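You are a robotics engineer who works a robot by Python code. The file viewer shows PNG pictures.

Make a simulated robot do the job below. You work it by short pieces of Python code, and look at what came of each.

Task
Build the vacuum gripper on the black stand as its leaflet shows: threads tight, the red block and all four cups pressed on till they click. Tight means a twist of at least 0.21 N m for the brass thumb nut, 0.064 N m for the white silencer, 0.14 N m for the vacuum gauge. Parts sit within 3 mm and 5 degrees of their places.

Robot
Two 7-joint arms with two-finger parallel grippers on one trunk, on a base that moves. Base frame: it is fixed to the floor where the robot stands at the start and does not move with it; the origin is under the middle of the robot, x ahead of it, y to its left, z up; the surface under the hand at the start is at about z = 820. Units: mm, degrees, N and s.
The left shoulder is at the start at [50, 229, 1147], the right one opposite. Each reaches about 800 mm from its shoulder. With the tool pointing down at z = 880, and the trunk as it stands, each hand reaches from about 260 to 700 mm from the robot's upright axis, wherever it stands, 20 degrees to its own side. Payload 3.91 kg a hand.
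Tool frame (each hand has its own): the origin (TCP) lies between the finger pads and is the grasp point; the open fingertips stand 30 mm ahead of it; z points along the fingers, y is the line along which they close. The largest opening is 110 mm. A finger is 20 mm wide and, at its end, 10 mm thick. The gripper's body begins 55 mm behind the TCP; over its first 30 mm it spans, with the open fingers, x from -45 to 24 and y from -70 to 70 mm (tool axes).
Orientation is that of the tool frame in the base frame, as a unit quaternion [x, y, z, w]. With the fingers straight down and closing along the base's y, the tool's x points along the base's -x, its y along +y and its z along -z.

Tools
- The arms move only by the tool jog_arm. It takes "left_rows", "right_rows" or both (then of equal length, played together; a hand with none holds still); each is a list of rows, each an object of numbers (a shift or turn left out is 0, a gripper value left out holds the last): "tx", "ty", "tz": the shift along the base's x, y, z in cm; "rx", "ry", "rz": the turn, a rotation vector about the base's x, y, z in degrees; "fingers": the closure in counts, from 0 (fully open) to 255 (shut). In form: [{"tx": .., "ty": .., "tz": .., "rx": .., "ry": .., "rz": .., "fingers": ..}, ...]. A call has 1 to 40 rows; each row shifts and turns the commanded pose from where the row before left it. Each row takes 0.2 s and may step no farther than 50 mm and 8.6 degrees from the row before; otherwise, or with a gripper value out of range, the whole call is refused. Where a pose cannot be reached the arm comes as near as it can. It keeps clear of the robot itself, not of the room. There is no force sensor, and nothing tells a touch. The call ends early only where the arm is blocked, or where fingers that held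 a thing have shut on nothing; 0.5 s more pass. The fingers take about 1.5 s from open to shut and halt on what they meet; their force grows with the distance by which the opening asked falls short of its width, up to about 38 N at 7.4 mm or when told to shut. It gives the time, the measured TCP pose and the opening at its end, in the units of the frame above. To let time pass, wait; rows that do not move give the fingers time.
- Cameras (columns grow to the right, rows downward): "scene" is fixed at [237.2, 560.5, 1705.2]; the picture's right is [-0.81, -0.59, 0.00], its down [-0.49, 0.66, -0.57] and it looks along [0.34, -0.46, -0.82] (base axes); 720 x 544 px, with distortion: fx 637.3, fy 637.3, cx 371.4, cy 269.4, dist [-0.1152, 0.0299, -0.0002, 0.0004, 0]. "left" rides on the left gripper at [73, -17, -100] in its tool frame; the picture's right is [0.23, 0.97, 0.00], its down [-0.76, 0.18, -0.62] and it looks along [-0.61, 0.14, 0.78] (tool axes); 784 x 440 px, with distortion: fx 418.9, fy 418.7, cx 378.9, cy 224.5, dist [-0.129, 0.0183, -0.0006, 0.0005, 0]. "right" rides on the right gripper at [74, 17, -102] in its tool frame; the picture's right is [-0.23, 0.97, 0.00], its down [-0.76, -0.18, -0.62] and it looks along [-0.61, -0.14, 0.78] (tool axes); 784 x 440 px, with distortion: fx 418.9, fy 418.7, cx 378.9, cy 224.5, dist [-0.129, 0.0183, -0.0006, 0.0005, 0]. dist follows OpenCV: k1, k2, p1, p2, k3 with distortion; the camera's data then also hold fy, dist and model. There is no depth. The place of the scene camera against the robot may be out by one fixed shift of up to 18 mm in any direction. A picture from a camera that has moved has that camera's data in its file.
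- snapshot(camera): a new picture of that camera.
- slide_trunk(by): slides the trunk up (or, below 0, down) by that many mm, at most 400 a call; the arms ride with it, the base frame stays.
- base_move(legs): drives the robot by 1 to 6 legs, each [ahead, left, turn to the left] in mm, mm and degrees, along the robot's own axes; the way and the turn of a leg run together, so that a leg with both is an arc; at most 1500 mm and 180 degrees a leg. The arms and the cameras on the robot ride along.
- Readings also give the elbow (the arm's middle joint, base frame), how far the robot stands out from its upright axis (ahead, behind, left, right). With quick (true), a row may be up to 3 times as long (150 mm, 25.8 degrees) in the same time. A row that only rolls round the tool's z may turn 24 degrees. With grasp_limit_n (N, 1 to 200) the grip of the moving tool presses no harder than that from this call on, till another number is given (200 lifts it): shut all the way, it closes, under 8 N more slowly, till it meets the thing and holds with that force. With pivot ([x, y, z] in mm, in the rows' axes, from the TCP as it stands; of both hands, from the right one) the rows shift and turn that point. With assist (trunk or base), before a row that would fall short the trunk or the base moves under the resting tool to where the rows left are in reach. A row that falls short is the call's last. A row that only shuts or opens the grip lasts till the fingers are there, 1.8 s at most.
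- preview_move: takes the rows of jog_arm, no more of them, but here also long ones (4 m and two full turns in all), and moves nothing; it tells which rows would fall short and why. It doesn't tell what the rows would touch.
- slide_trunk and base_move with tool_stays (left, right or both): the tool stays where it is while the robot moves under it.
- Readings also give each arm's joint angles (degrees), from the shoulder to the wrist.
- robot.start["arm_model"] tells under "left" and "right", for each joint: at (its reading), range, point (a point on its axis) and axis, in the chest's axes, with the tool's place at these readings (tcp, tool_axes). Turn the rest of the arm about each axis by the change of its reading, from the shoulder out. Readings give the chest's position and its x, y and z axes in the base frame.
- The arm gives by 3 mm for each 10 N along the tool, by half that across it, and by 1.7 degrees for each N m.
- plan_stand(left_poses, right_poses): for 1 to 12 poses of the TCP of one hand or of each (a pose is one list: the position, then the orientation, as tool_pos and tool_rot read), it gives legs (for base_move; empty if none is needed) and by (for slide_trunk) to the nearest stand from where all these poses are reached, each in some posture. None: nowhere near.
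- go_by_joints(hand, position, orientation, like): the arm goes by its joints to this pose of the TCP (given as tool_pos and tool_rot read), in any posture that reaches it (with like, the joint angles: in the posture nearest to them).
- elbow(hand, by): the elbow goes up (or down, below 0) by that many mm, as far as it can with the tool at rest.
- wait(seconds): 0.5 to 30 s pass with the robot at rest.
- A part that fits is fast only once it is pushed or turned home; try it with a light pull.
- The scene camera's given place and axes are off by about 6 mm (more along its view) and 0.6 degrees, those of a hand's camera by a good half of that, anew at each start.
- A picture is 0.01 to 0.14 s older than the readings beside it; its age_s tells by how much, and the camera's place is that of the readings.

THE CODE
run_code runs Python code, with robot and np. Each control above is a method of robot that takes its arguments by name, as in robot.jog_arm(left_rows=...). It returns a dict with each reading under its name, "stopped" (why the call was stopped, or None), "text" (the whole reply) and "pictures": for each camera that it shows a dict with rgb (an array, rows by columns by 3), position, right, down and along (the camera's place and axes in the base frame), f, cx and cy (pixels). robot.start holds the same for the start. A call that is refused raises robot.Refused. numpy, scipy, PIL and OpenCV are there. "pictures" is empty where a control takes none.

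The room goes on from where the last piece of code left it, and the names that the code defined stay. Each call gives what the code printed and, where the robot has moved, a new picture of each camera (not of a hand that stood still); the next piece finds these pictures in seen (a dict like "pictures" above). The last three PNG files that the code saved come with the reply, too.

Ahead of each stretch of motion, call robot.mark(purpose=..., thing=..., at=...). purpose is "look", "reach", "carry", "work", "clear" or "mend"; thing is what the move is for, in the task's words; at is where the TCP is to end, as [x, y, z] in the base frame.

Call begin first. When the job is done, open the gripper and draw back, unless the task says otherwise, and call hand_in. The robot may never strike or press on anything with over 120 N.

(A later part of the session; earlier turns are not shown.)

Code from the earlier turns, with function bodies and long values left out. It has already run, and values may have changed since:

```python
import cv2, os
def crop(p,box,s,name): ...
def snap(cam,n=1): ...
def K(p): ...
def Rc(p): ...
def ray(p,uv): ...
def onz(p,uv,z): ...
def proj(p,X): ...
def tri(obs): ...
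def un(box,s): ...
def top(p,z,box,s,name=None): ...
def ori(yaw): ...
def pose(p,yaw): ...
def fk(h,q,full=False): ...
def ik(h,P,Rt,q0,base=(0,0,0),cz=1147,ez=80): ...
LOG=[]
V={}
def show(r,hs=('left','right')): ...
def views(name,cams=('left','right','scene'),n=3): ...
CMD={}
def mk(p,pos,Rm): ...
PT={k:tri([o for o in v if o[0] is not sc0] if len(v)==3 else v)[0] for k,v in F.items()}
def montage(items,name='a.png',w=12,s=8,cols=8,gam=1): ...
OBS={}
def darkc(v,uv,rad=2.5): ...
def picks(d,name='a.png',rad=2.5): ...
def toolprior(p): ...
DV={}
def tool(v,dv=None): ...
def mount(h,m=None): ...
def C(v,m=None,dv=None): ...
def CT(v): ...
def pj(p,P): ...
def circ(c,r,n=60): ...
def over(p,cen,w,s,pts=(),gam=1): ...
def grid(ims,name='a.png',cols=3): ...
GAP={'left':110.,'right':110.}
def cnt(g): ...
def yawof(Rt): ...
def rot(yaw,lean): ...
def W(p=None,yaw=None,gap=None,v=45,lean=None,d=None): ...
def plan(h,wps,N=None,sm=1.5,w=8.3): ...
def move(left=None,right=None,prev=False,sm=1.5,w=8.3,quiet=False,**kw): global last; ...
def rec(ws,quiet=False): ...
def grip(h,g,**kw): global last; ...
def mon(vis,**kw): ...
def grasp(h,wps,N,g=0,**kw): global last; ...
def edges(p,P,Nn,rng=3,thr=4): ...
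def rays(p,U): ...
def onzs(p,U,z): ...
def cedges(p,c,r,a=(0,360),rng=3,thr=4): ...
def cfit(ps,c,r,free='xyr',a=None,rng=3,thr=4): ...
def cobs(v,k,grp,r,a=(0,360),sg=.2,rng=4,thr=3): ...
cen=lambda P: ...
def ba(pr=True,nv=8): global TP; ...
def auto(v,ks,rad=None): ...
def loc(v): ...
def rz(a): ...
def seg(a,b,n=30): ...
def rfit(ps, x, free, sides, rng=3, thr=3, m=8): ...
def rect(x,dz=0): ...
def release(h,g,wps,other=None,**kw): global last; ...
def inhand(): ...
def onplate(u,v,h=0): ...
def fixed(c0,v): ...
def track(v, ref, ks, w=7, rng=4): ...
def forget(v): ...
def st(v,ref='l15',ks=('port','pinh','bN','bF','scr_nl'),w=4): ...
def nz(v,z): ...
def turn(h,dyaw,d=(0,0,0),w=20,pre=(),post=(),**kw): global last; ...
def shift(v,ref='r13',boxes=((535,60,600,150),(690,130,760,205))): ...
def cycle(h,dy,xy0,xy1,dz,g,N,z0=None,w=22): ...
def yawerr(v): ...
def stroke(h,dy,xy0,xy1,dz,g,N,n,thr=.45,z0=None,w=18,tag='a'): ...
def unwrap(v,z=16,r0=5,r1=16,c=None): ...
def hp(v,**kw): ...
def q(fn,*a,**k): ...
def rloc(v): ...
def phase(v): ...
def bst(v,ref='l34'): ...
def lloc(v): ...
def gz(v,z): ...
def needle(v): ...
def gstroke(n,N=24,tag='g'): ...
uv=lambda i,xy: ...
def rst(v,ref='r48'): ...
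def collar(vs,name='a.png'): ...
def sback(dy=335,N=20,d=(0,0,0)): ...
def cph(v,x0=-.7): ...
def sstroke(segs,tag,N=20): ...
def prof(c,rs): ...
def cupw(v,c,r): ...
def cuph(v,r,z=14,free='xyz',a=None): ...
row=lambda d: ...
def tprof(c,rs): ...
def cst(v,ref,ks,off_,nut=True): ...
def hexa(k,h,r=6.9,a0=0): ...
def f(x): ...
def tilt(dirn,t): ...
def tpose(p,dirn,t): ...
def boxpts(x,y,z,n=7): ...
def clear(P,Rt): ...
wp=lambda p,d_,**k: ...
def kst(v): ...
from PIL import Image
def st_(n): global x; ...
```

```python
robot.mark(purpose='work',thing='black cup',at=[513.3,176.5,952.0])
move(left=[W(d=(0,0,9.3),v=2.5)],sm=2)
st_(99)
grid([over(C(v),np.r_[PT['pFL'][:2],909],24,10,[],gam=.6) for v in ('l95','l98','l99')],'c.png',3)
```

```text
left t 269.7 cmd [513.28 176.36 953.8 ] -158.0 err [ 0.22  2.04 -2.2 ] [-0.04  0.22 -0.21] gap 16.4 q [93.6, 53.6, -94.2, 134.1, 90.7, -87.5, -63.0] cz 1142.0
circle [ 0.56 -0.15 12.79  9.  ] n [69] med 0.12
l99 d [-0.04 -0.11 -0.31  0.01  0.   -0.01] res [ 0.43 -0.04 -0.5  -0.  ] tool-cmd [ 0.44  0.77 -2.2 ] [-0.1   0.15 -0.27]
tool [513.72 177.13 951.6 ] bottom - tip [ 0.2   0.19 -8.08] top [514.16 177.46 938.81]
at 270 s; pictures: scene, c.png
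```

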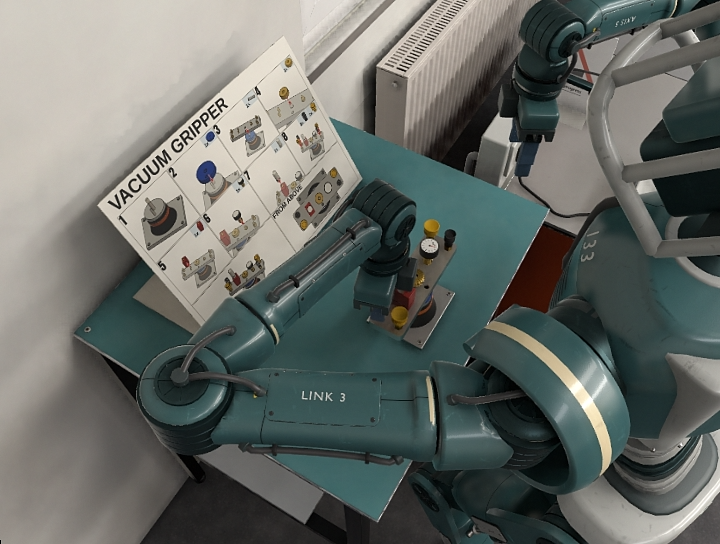

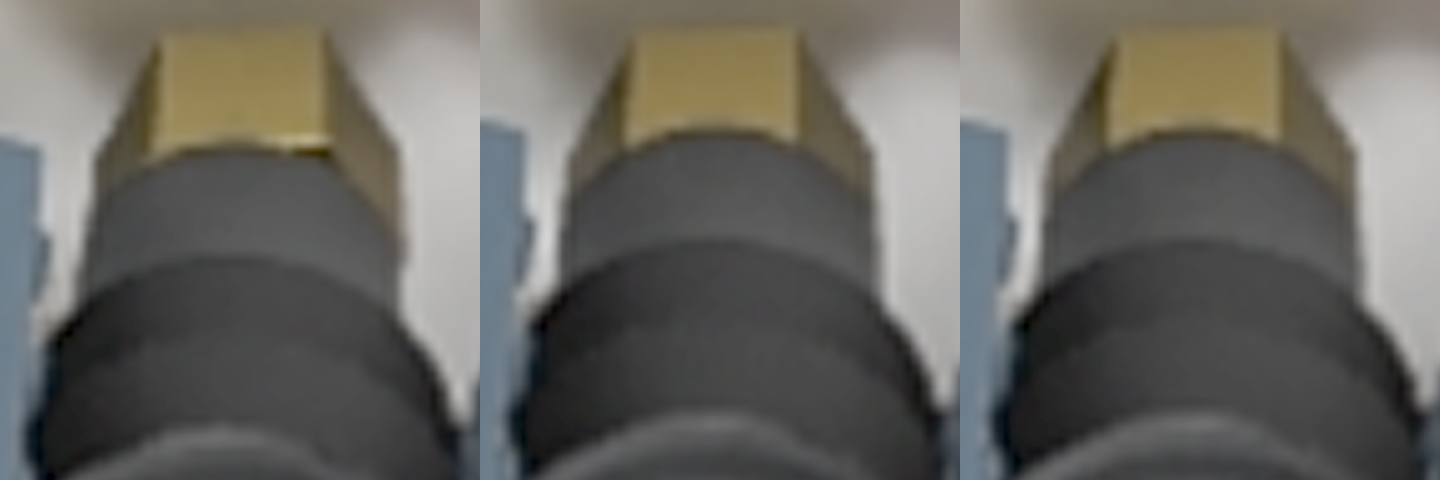

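```python
robot.mark(purpose='clear',thing='black cup',at=[513.3,176.4,950.6])
rows,s=plan('left',[W(d=(0,0,-3.2),v=3)],sm=1)
last=robot.jog_arm(left_rows=rows+[dict(fingers=cnt(26))])
CMD['left']=[s[:3].copy(),rot(s[3],s[4:6])]; GAP['left']=26; rec(['left'])
x=np.array([0.5,0,11.]); st_(100)
grid([over(C(v),np.r_[PT['pFL'][:2],909],24,10,[],gam=.6) for v in ('l94','l99','l100')],'d.png',3)
Image.fromarray(over(CT('l100'),[0,0,25],90,5,[circ(x[:3],9)],gam=.7)).save('e.png')
```

```text
left t 270.8 cmd [513.28 176.36 950.6 ] -158.0 err [-0.88  2.34 -1.1 ] [-0.16  0.2  -0.21] gap 26.3 q [93.4, 53.6, -94.3, 134.1, 90.5, -87.3, -63.1] cz 1142.2
circle [ 0.36 -0.19 12.02  9.  ] n [89] med 0.04
l100 d [ 0.02 -0.87 -0.21 -0.01  0.   -0.02] res [ 0.8   0.   -0.67  0.07] tool-cmd [0.56 0.88 0.16] [-0.22  0.17 -0.22]
tool [513.84 177.24 950.76] bottom - tip [ 0.3   0.22 -8.92] top [514.07 177.51 938.75]
at 271 s; pictures: scene, left, d.png, e.png
```

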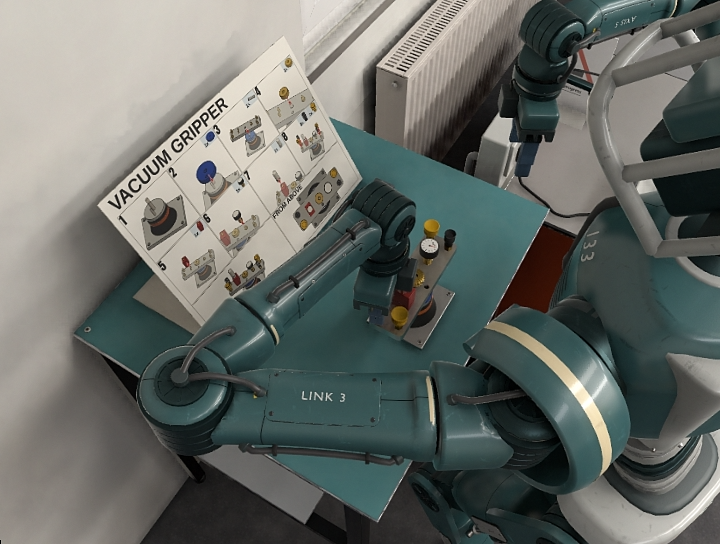

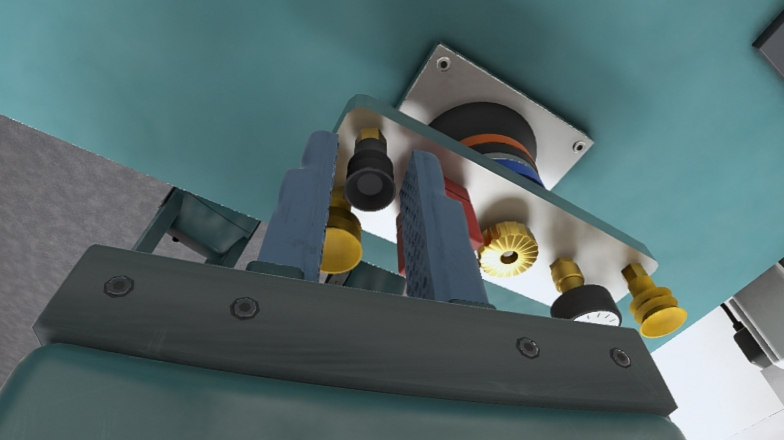

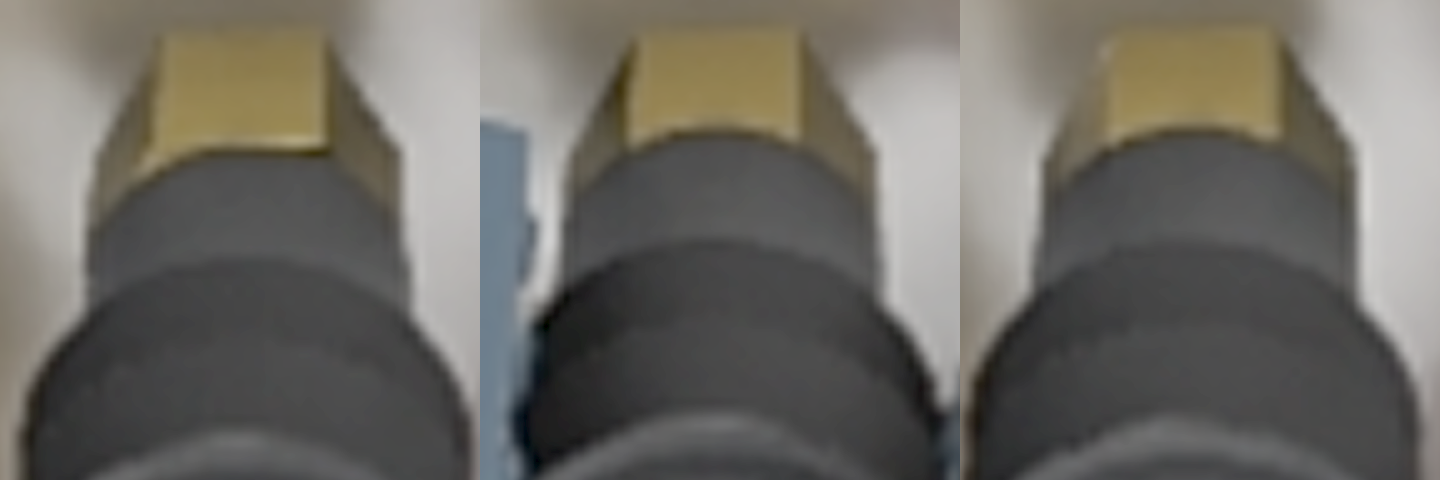

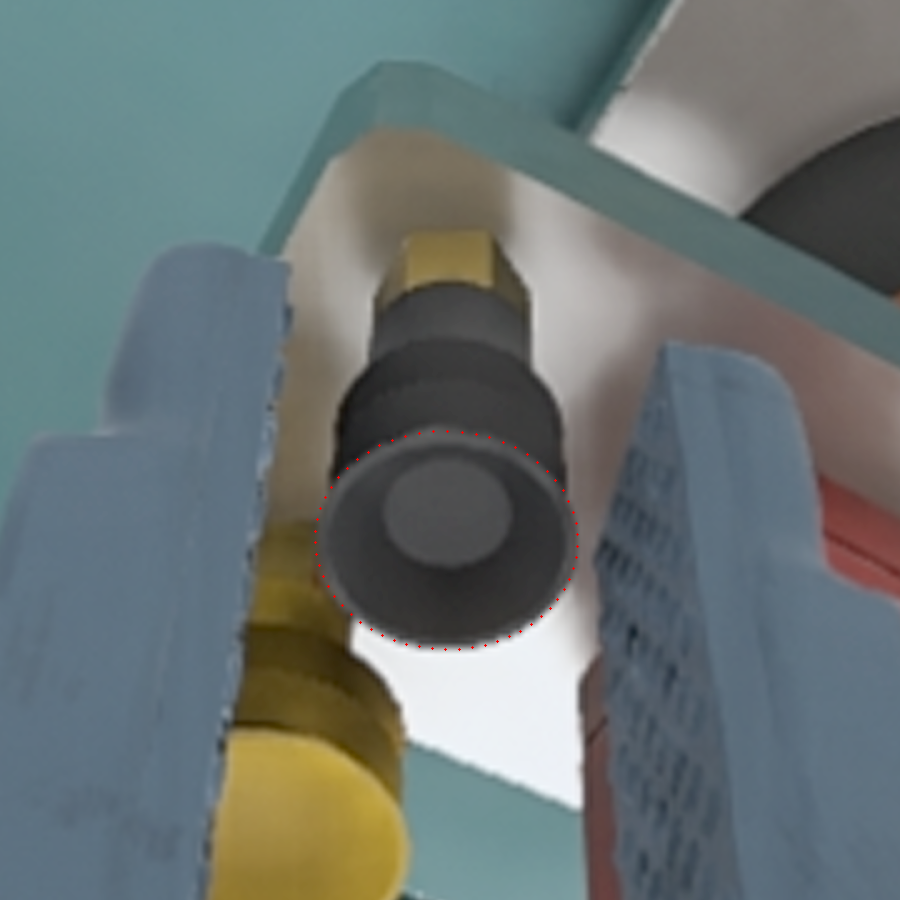

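```python
robot.mark(purpose='clear',thing='black cup',at=[585,190,1085])
wp=[W((513.3,176.5,992),v=16),W((522,186,1020),v=24),W((585,190,1085),gap=105,v=32)]
rows,s=plan('left',wp)
z=CMD['left'][0].copy()
for r in rows:
    z=z+10*np.array([r['tx'],r['ty'],r['tz']]); print(z.round(1),r.get('fingers'))
print(robot.preview_move(left_rows=rows)['text'])
print('silencer top:'); cfit([C('l93')],[502.6,135.5,980],8,'zr',rng=8)
```

```text
[513.3 176.4 955.2] None
[513.3 176.4 968. ] None
[513.4 176.6 982.7] None
[516.  179.4 999.6] None
[ 522.6  184.6 1017.5] 11.590909090909081
[ 531.9  186.6 1030.2] 11.590909090909081
[ 542.1  187.3 1040.8] 11.590909090909081
[ 552.4  187.9 1051.3] 11.590909090909081
[ 562.6  188.6 1061.9] 11.590909090909081
[ 572.9  189.2 1072.5] 11.590909090909081
[ 581.8  189.8 1081.7] 11.590909090909081
[ 585.  190. 1085.] 11.590909090909081
every row is in reach
silencer top:
circle [502.6  135.5  978.74   7.4 ] n [78] med 0.18
at 271 s; pictures: scene
```

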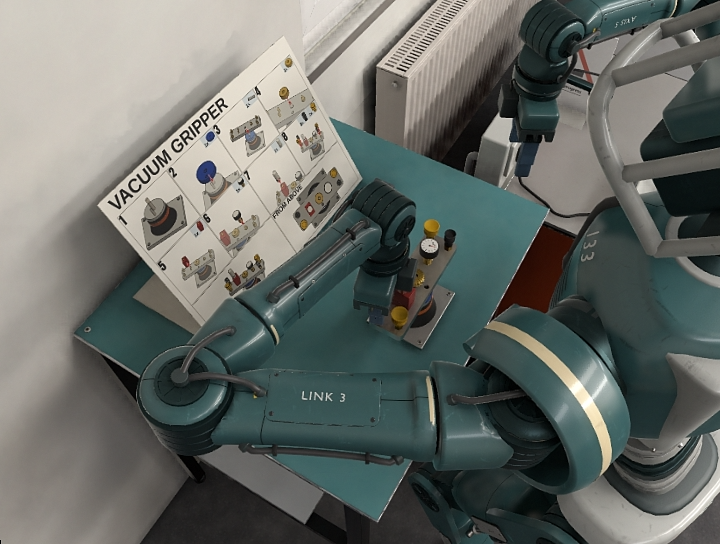

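```python
robot.mark(purpose='clear',thing='black cup',at=[585,190,1085])
move(left=[W((513.3,176.5,992),v=16),W((522,184,1020),v=24),W((540,187,1042),v=26),W((585,190,1085),gap=80,v=24)])
views(101)
Image.fromarray(cv2.resize(V['l101']['rgb'][60:330,220:620],None,fx=3.5,fy=3.5,interpolation=cv2.INTER_CUBIC)).save('l101.png')
Image.fromarray(cv2.resize(V['r101']['rgb'],None,fx=1.8,fy=1.8,interpolation=cv2.INTER_CUBIC)).save('r101.png')
Image.fromarray(cv2.resize(V['s101']['rgb'][200:370,340:490],None,fx=6,fy=6,interpolation=cv2.INTER_CUBIC)).save('s101.png')
```

```text
left t 273.3 cmd [ 585.  190. 1085.] -158.0 err [ 0.1  1.2 -1.3] [-0.25  0.07 -0.21] gap 80.0 q [107.6, 52.7, -85.5, 115.0, 108.0, -101.8, -78.7] cz 1142.1
at 273 s; pictures: scene, left, l101.png, r101.png, s101.png
```

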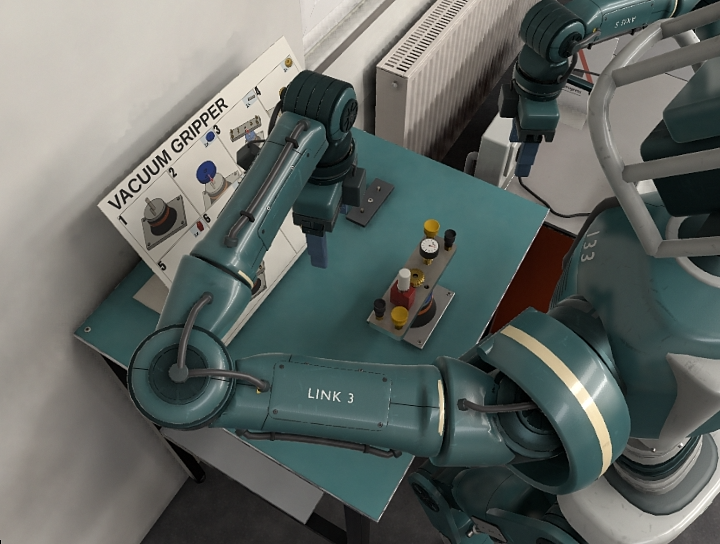

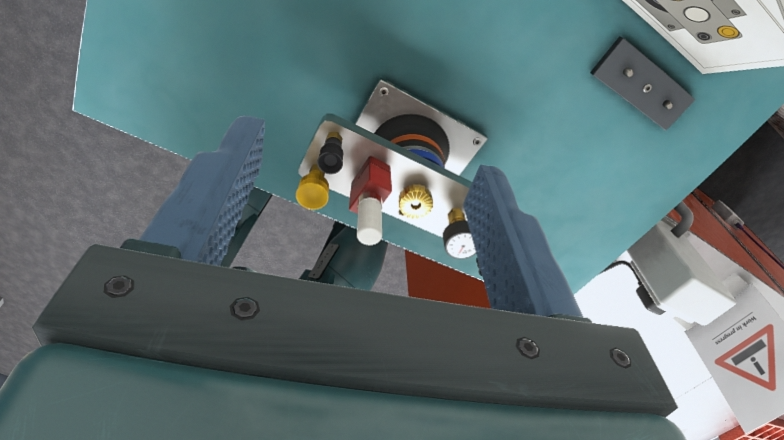

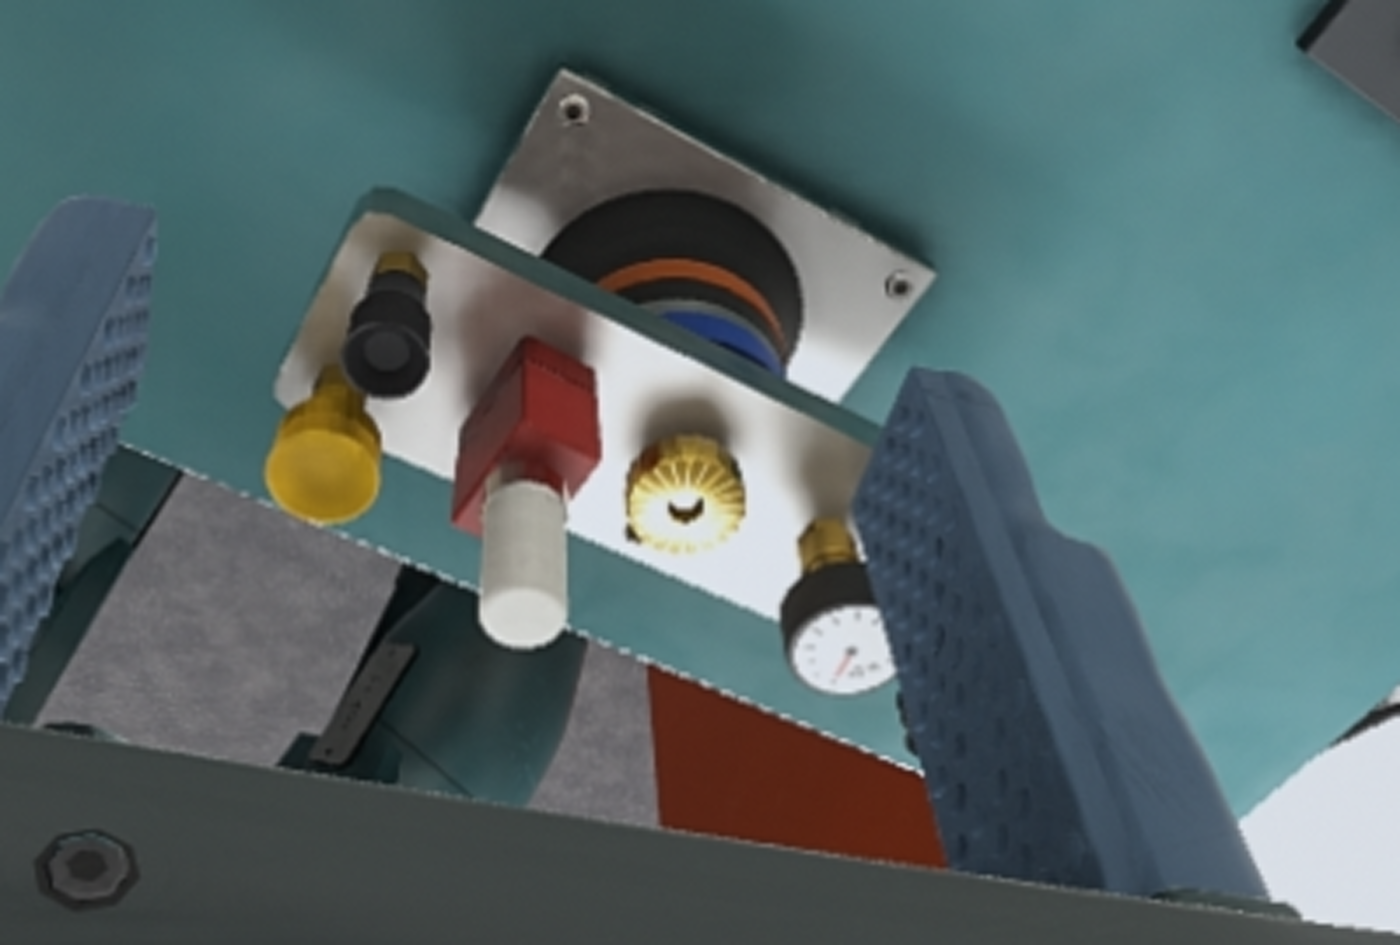

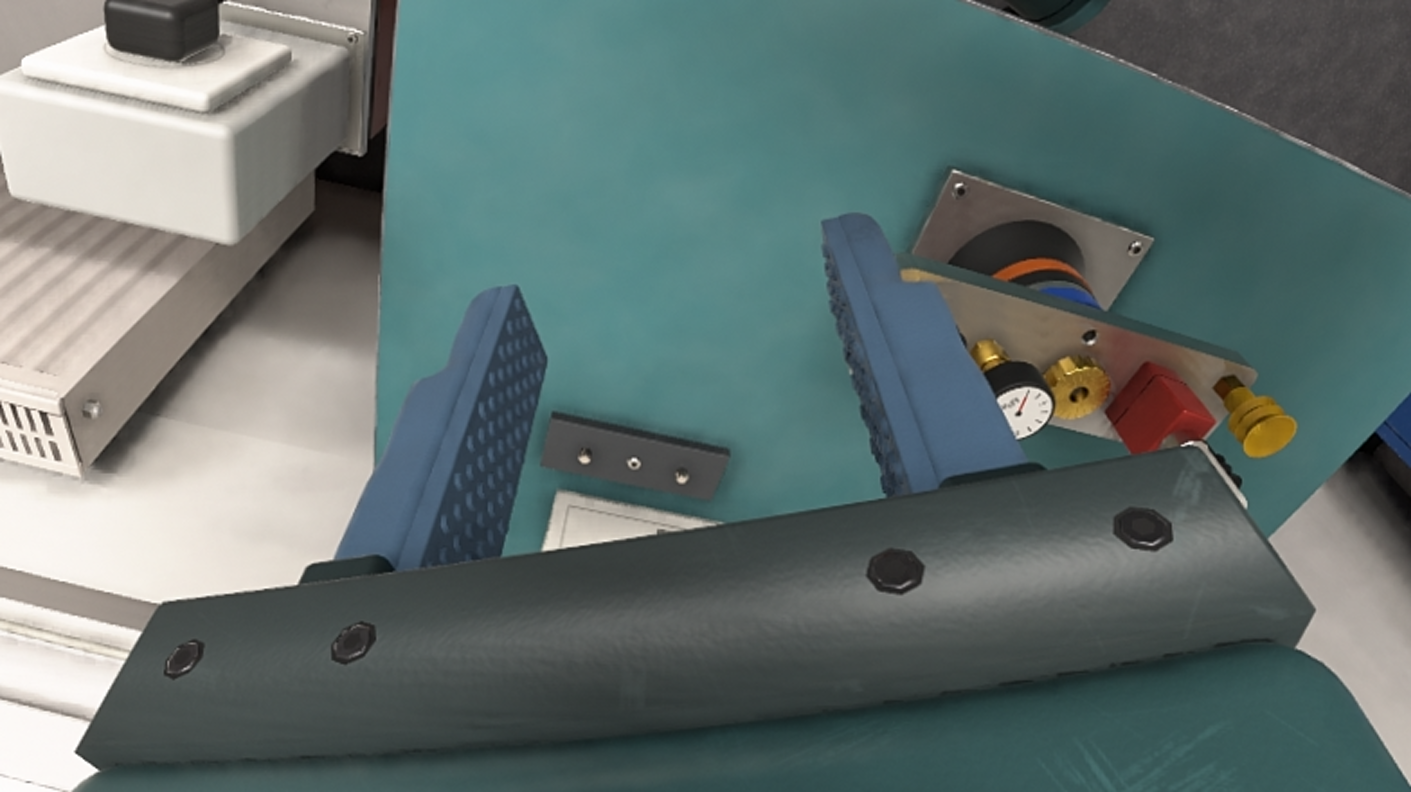

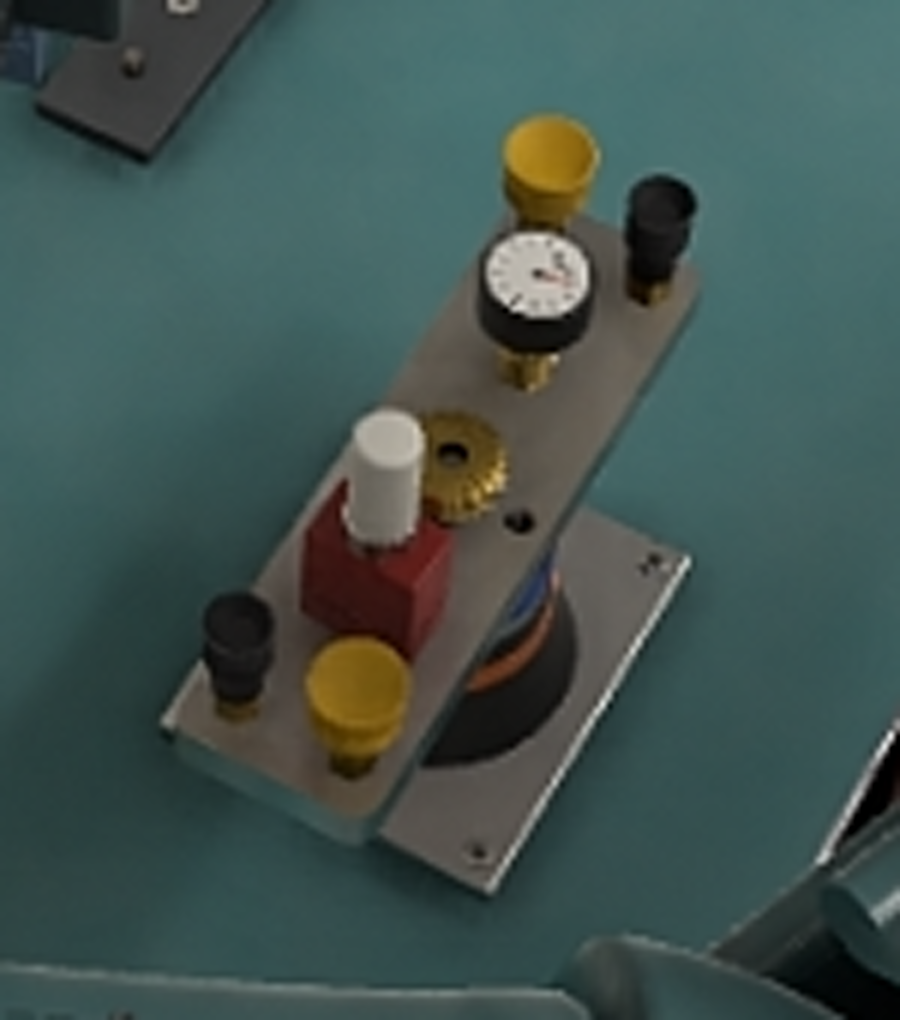

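```python
views(102,n=8)
auto('l102',['scr_fl','scr_fr']); loc('l102')
auto('l93',['scr_fl','scr_fr']); loc('l93')
for v in ('l93','l94','l100','l102'):
    print(v,'FL'); cfit([C(v)],[514.0,177.4,939],9,'zr',rng=2)
for v in ('l93','l102'):
    print(v,'NL'); cfit([C(v)],np.r_[PT['pNL'][:2],938.7],12,'zr',rng=2)
for v in ('l93','l100'):
    print(v,'FR'); cfit([C(v)],np.r_[PT['pFR'][:2],938.7],12,'zr',rng=2)
print([k for k in V if int(''.join(c for c in k[1:] if c.isdigit()) or 0)>=66])
def seat(v,k):
    p=C(v); c=np.r_[PT[k][:2],909]; d=np.linalg.norm(c-p['position']); w=12*p['f']/d
    im=cv2.resize(over(p,c,w,180/w,[],gam=.6),(360,360)); cv2.putText(im,v+' '+k,(5,20),0,.7,(255,255,255),2); return im
grid([seat('l93','pFL'),seat('l102','pFL'),seat('l93','pNL'),seat('r102','pNL'),seat('l100','pFR'),seat('l93','pFR'),seat('l102','pNL'),seat('l100','pFL')],'f.png',4)
```

```text
l102 scr_fl [0.14 0.06]
l102 scr_fr [ 0.17 -0.24]
l102 d [-0.08  0.09  0.07 -0.    0.   -0.01] res [ 0.01 -0.51 -0.1   0.59] tool-cmd [ 1.    0.94 -0.43] [-0.21  0.13 -0.16]
l93 scr_fl [-0.4  0.5]
l93 scr_fr [-0.17  0.09]
l93 d [ 0.26 -0.01 -0.04 -0.   -0.01 -0.02] res [ 0.36 -0.59 -0.36  0.56] tool-cmd [ 0.61  0.83 -0.87] [ 0.    0.22 -0.2 ]
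l93 FL
circle [514.   177.4  940.32   8.9 ] n [81] med 0.18
l94 FL
circle [514.   177.4  939.72   9.18] n [69] med 0.19
l100 FL
circle [514.   177.4  938.58   9.02] n [89] med 0.07
l102 FL
circle [514.   177.4  938.88   8.97] n [83] med 0.2
l93 NL
circle [482.06 173.61 938.55  12.08] n [85] med 0.05
l102 NL
circle [482.06 173.61 938.91  12.12] n [90] med 0.17
l93 FR
circle [532.54  14.24 938.31  11.68] n [89] med 0.23
l100 FR
circle [532.54  14.24 938.7   11.8 ] n [87] med 0.16
['r66', 'r67', 's67', 'r68', 'l68', 'l69', 's69', 'l70', 'l71', 'r71', 's71', 'l72', 'l73', 'l74', 'r74', 'l75', 'r75', 's75', 'l76', 'r76', 's76', 'l77', 'r77', 's77', 'l78', 'r78', 's78', 'l79', 'l80', 'r80', 's80', 'l81', 's81', 'l82', 'l83', 'l84', 'l85', 'l86', 'l87', 'l88', 'l89', 'l90', 'r90', 's90', 'l91', 'r91', 's91', 'l92', 'r92', 's92', 'l93', 's93', 'l94', 'l95', 'l96', 'l97', 'l98', 'l99', 'l100', 'l101', 'r101', 's101', 'l102', 'r102', 's102']
at 273 s; pictures: f.png
```

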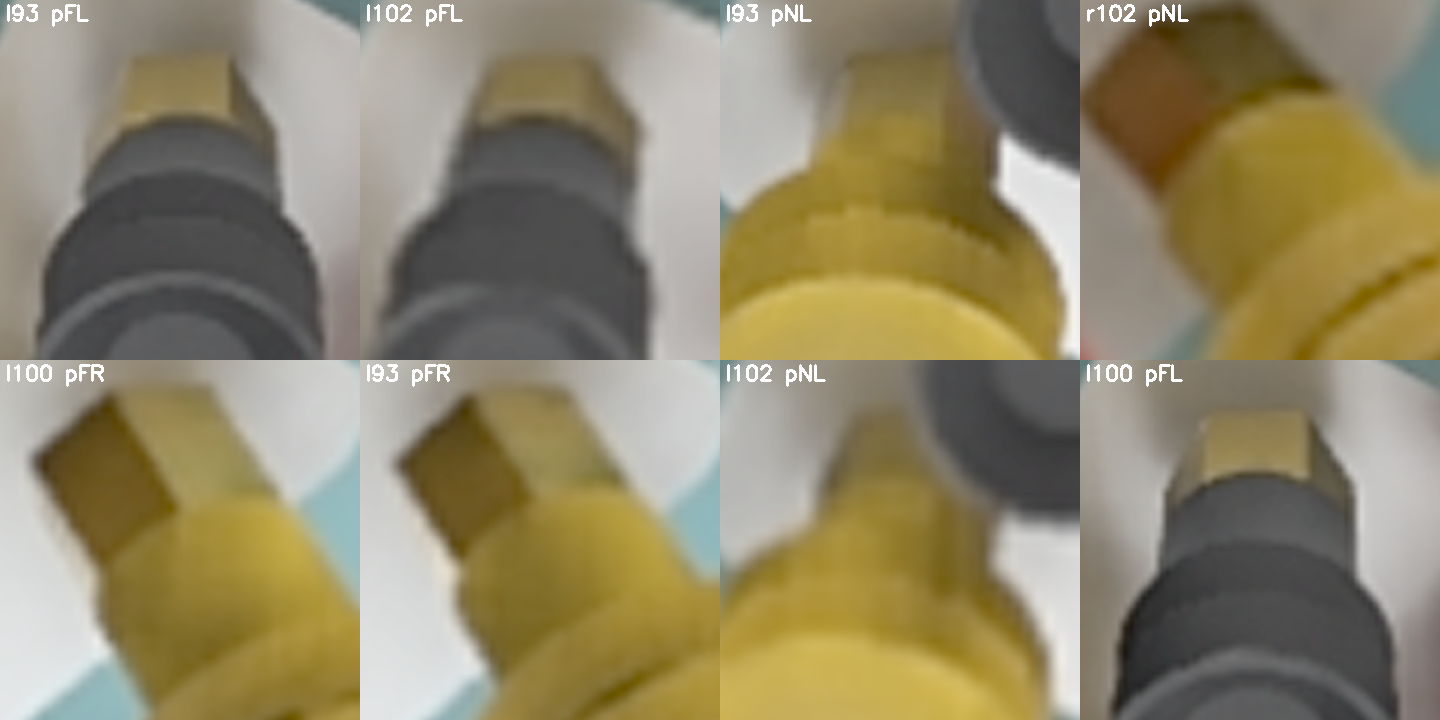

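```python
ims=[]
for v in ['r66','r67','r68','l68','l69','l70','l71','r71','l72','l73','l74','r74','l75','r75','l76','r76','l77','r77','l78','r78','l79','l80','r80','l91']:
    p=C(v); u=pj(p,np.r_[PT['pNR'][:2],912]); 
    if 0<u[0]<784 and 0<u[1]<440 and (PT['pNR']-p['position'])@p['along']>0:
        ims.append(cv2.resize(seat(v,'pNR'),(240,240))); print(v,V[v]['rd']['t'],end='; ')
while len(ims)%6: ims.append(ims[0]*0)
grid(ims,'g.png',6)
sv=['s67','s69','s71','s75','s80','s91','s102']
grid([cv2.resize(V[v]['rgb'][222:258,436:464],None,fx=7,fy=7,interpolation=cv2.INTER_CUBIC) for v in sv]+[cv2.resize(V[v]['rgb'][292:328,366:394],None,fx=7,fy=7,interpolation=cv2.INTER_CUBIC) for v in sv],'h.png',7)
```

```text
r66 217.2; r67 218.3; r68 219.1; r71 225.1; r74 227.8; r75 228.6; l76 235.5; r76 235.5; r77 238.6; r78 240.3; l80 247.3; r80 247.3; l91 259.0;
at 273 s; pictures: g.png, h.png
```

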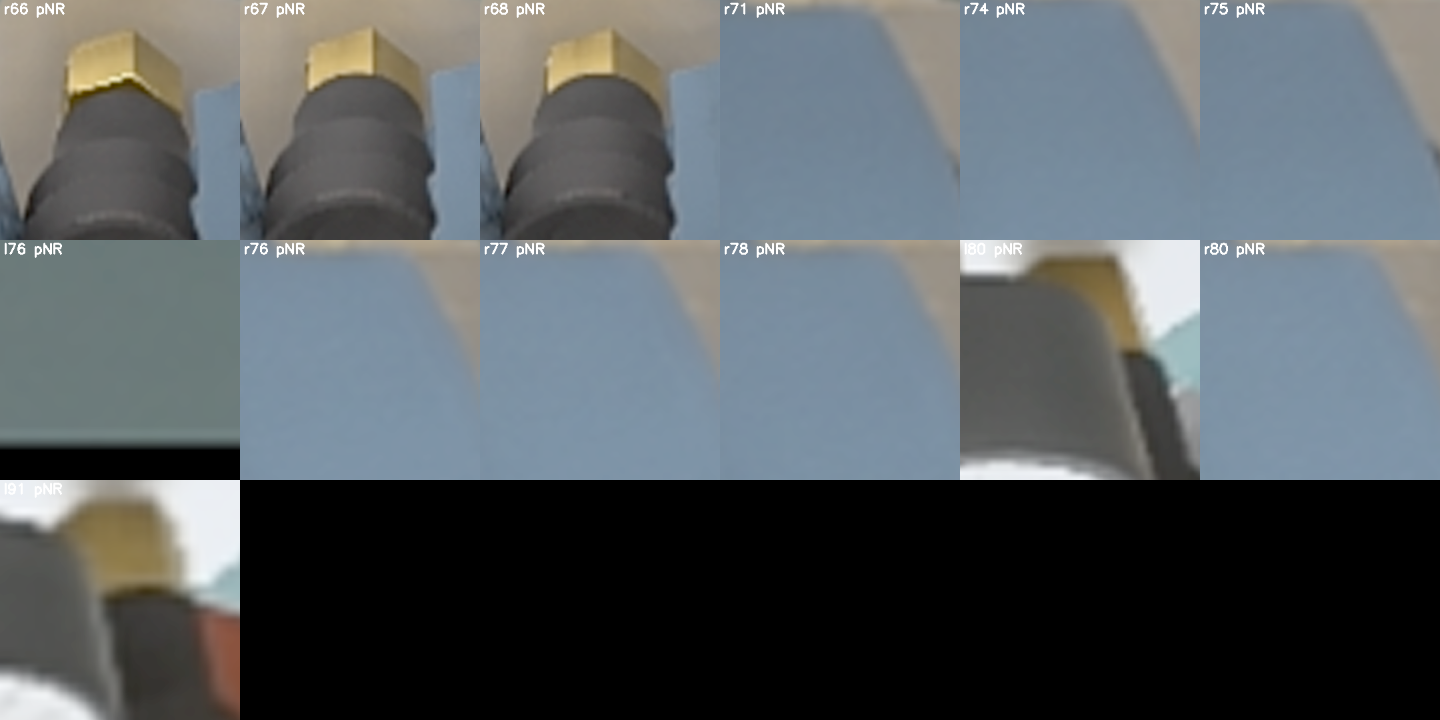

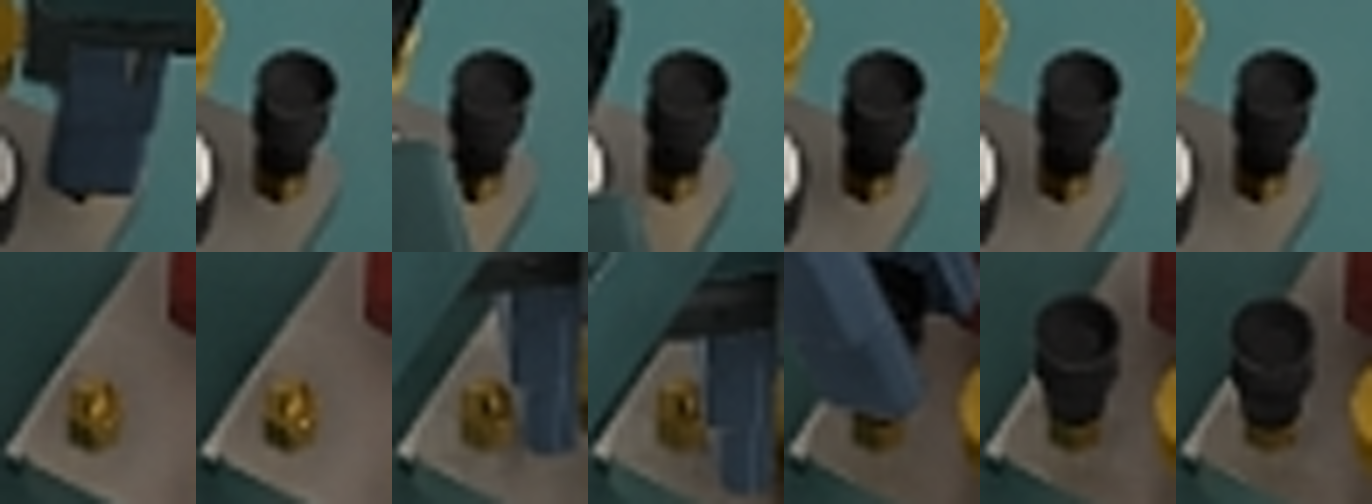

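```python
ims=[]
for v in ['l80','l85','l88','l91','l93']:
    print(v,[k for (a,k) in OBS if a==v], DV.get(v))
    p=C(v); c=np.r_[PT['pNR'][:2],922]; d=np.linalg.norm(c-p['position']); w=24*p['f']/d
    im=cv2.resize(over(p,c,w,240/w,[circ(np.r_[PT['pNR'][:2],938.6],9),hexa('pNR',0,6.6),circ(np.r_[PT['pNR'][:2],910.9],6.5)],gam=.55),(480,480)); cv2.putText(im,v,(5,20),0,.7,(255,255,255),2); ims.append(im)
v='r68';p=C(v); c=np.r_[PT['pNR'][:2],922]; d=np.linalg.norm(c-p['position']); w=24*p['f']/d
ims.append(cv2.resize(over(p,c,w,240/w,[circ(np.r_[PT['pNR'][:2],938.6],9),hexa('pNR',0,6.6),circ(np.r_[PT['pNR'][:2],910.9],6.5)],gam=.55),(480,480)))
grid(ims,'i.png',3)
for L in LOG:
    if L[0]=='right' and L[5]['t']>205: print(L[5]['t'],L[1].round(1),'err',L[3].round(1),'gap',L[5]['right_finger_gap'],'chest',L[5]['chest position'])
```

```text
l80 ['pFL', 'scr_fr', 'nut2', 'gtop'] [ 0.15 -0.14  0.04  0.02 -0.    0.02]
l85 [] [ 0.12 -0.39  0.12  0.01  0.    0.01]
l88 [] [-0.   -0.29  0.1  -0.   -0.01  0.  ]
l91 [] [ 0.27  0.59 -0.28  0.02 -0.01 -0.01]
l93 ['scr_fl', 'scr_fr'] [ 0.26 -0.01 -0.04 -0.   -0.01 -0.02]
205.7 [ 655. -170.  985.] err [ 0.  -0.9  1. ] gap 15.8 chest [129.5, 70.5, 1146.2]
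213.8 [500.9  11.1 966.9] err [-3.6  0.7  0.4] gap 15.8 chest [130.3, 69.6, 1148.0]
215.2 [502.5  10.4 952.4] err [-1.2  0.4  7.3] gap 15.8 chest [128.3, 69.9, 1148.7]
216.3 [500.8  10.9 962. ] err [ 0.5 -0.8  0.2] gap 15.8 chest [129.8, 69.6, 1147.7]
217.2 [500.1  11.  956.5] err [ 0.3 -0.3 -0.2] gap 15.8 chest [129.9, 69.6, 1147.7]
218.3 [500.1  11.  945. ] err [ 0.6 -1.3  5.9] gap 15.8 chest [128.5, 69.4, 1149.1]
219.1 [500.1  11.  953.7] err [ 0.7 -1.3 -2.8] gap 15.8 chest [130.2, 70.0, 1148.1]
221.4 [ 465. -110. 1060.] err [0.6 1.3 1.3] gap 60.1 chest [129.9, 69.9, 1148.4]
at 273 s; pictures: i.png
```

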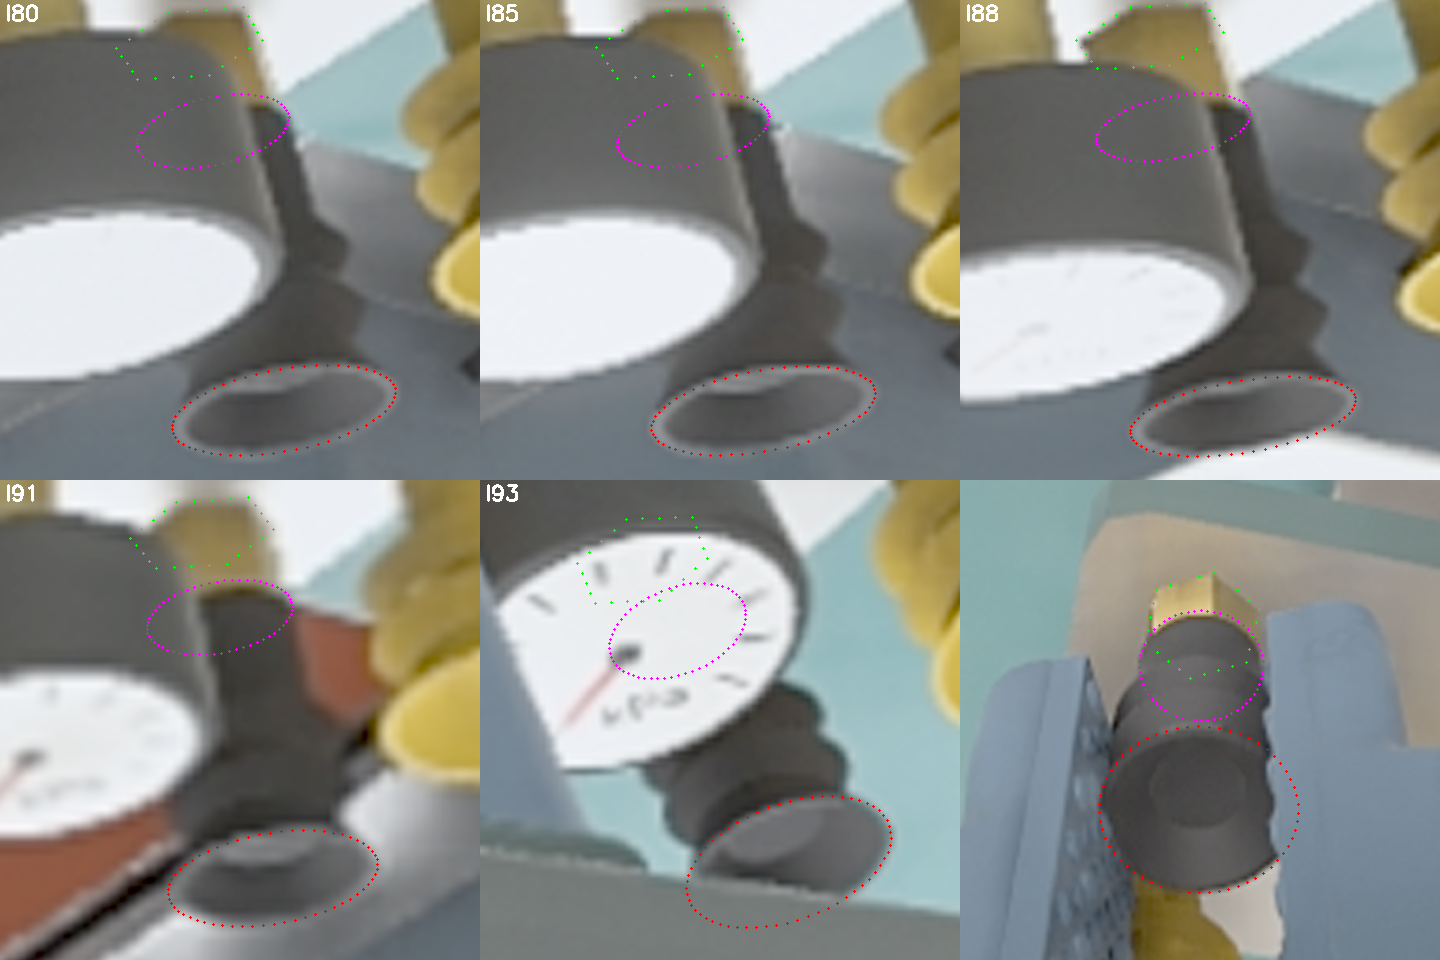

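Request:
hand_in()

```text
Handed in.
```

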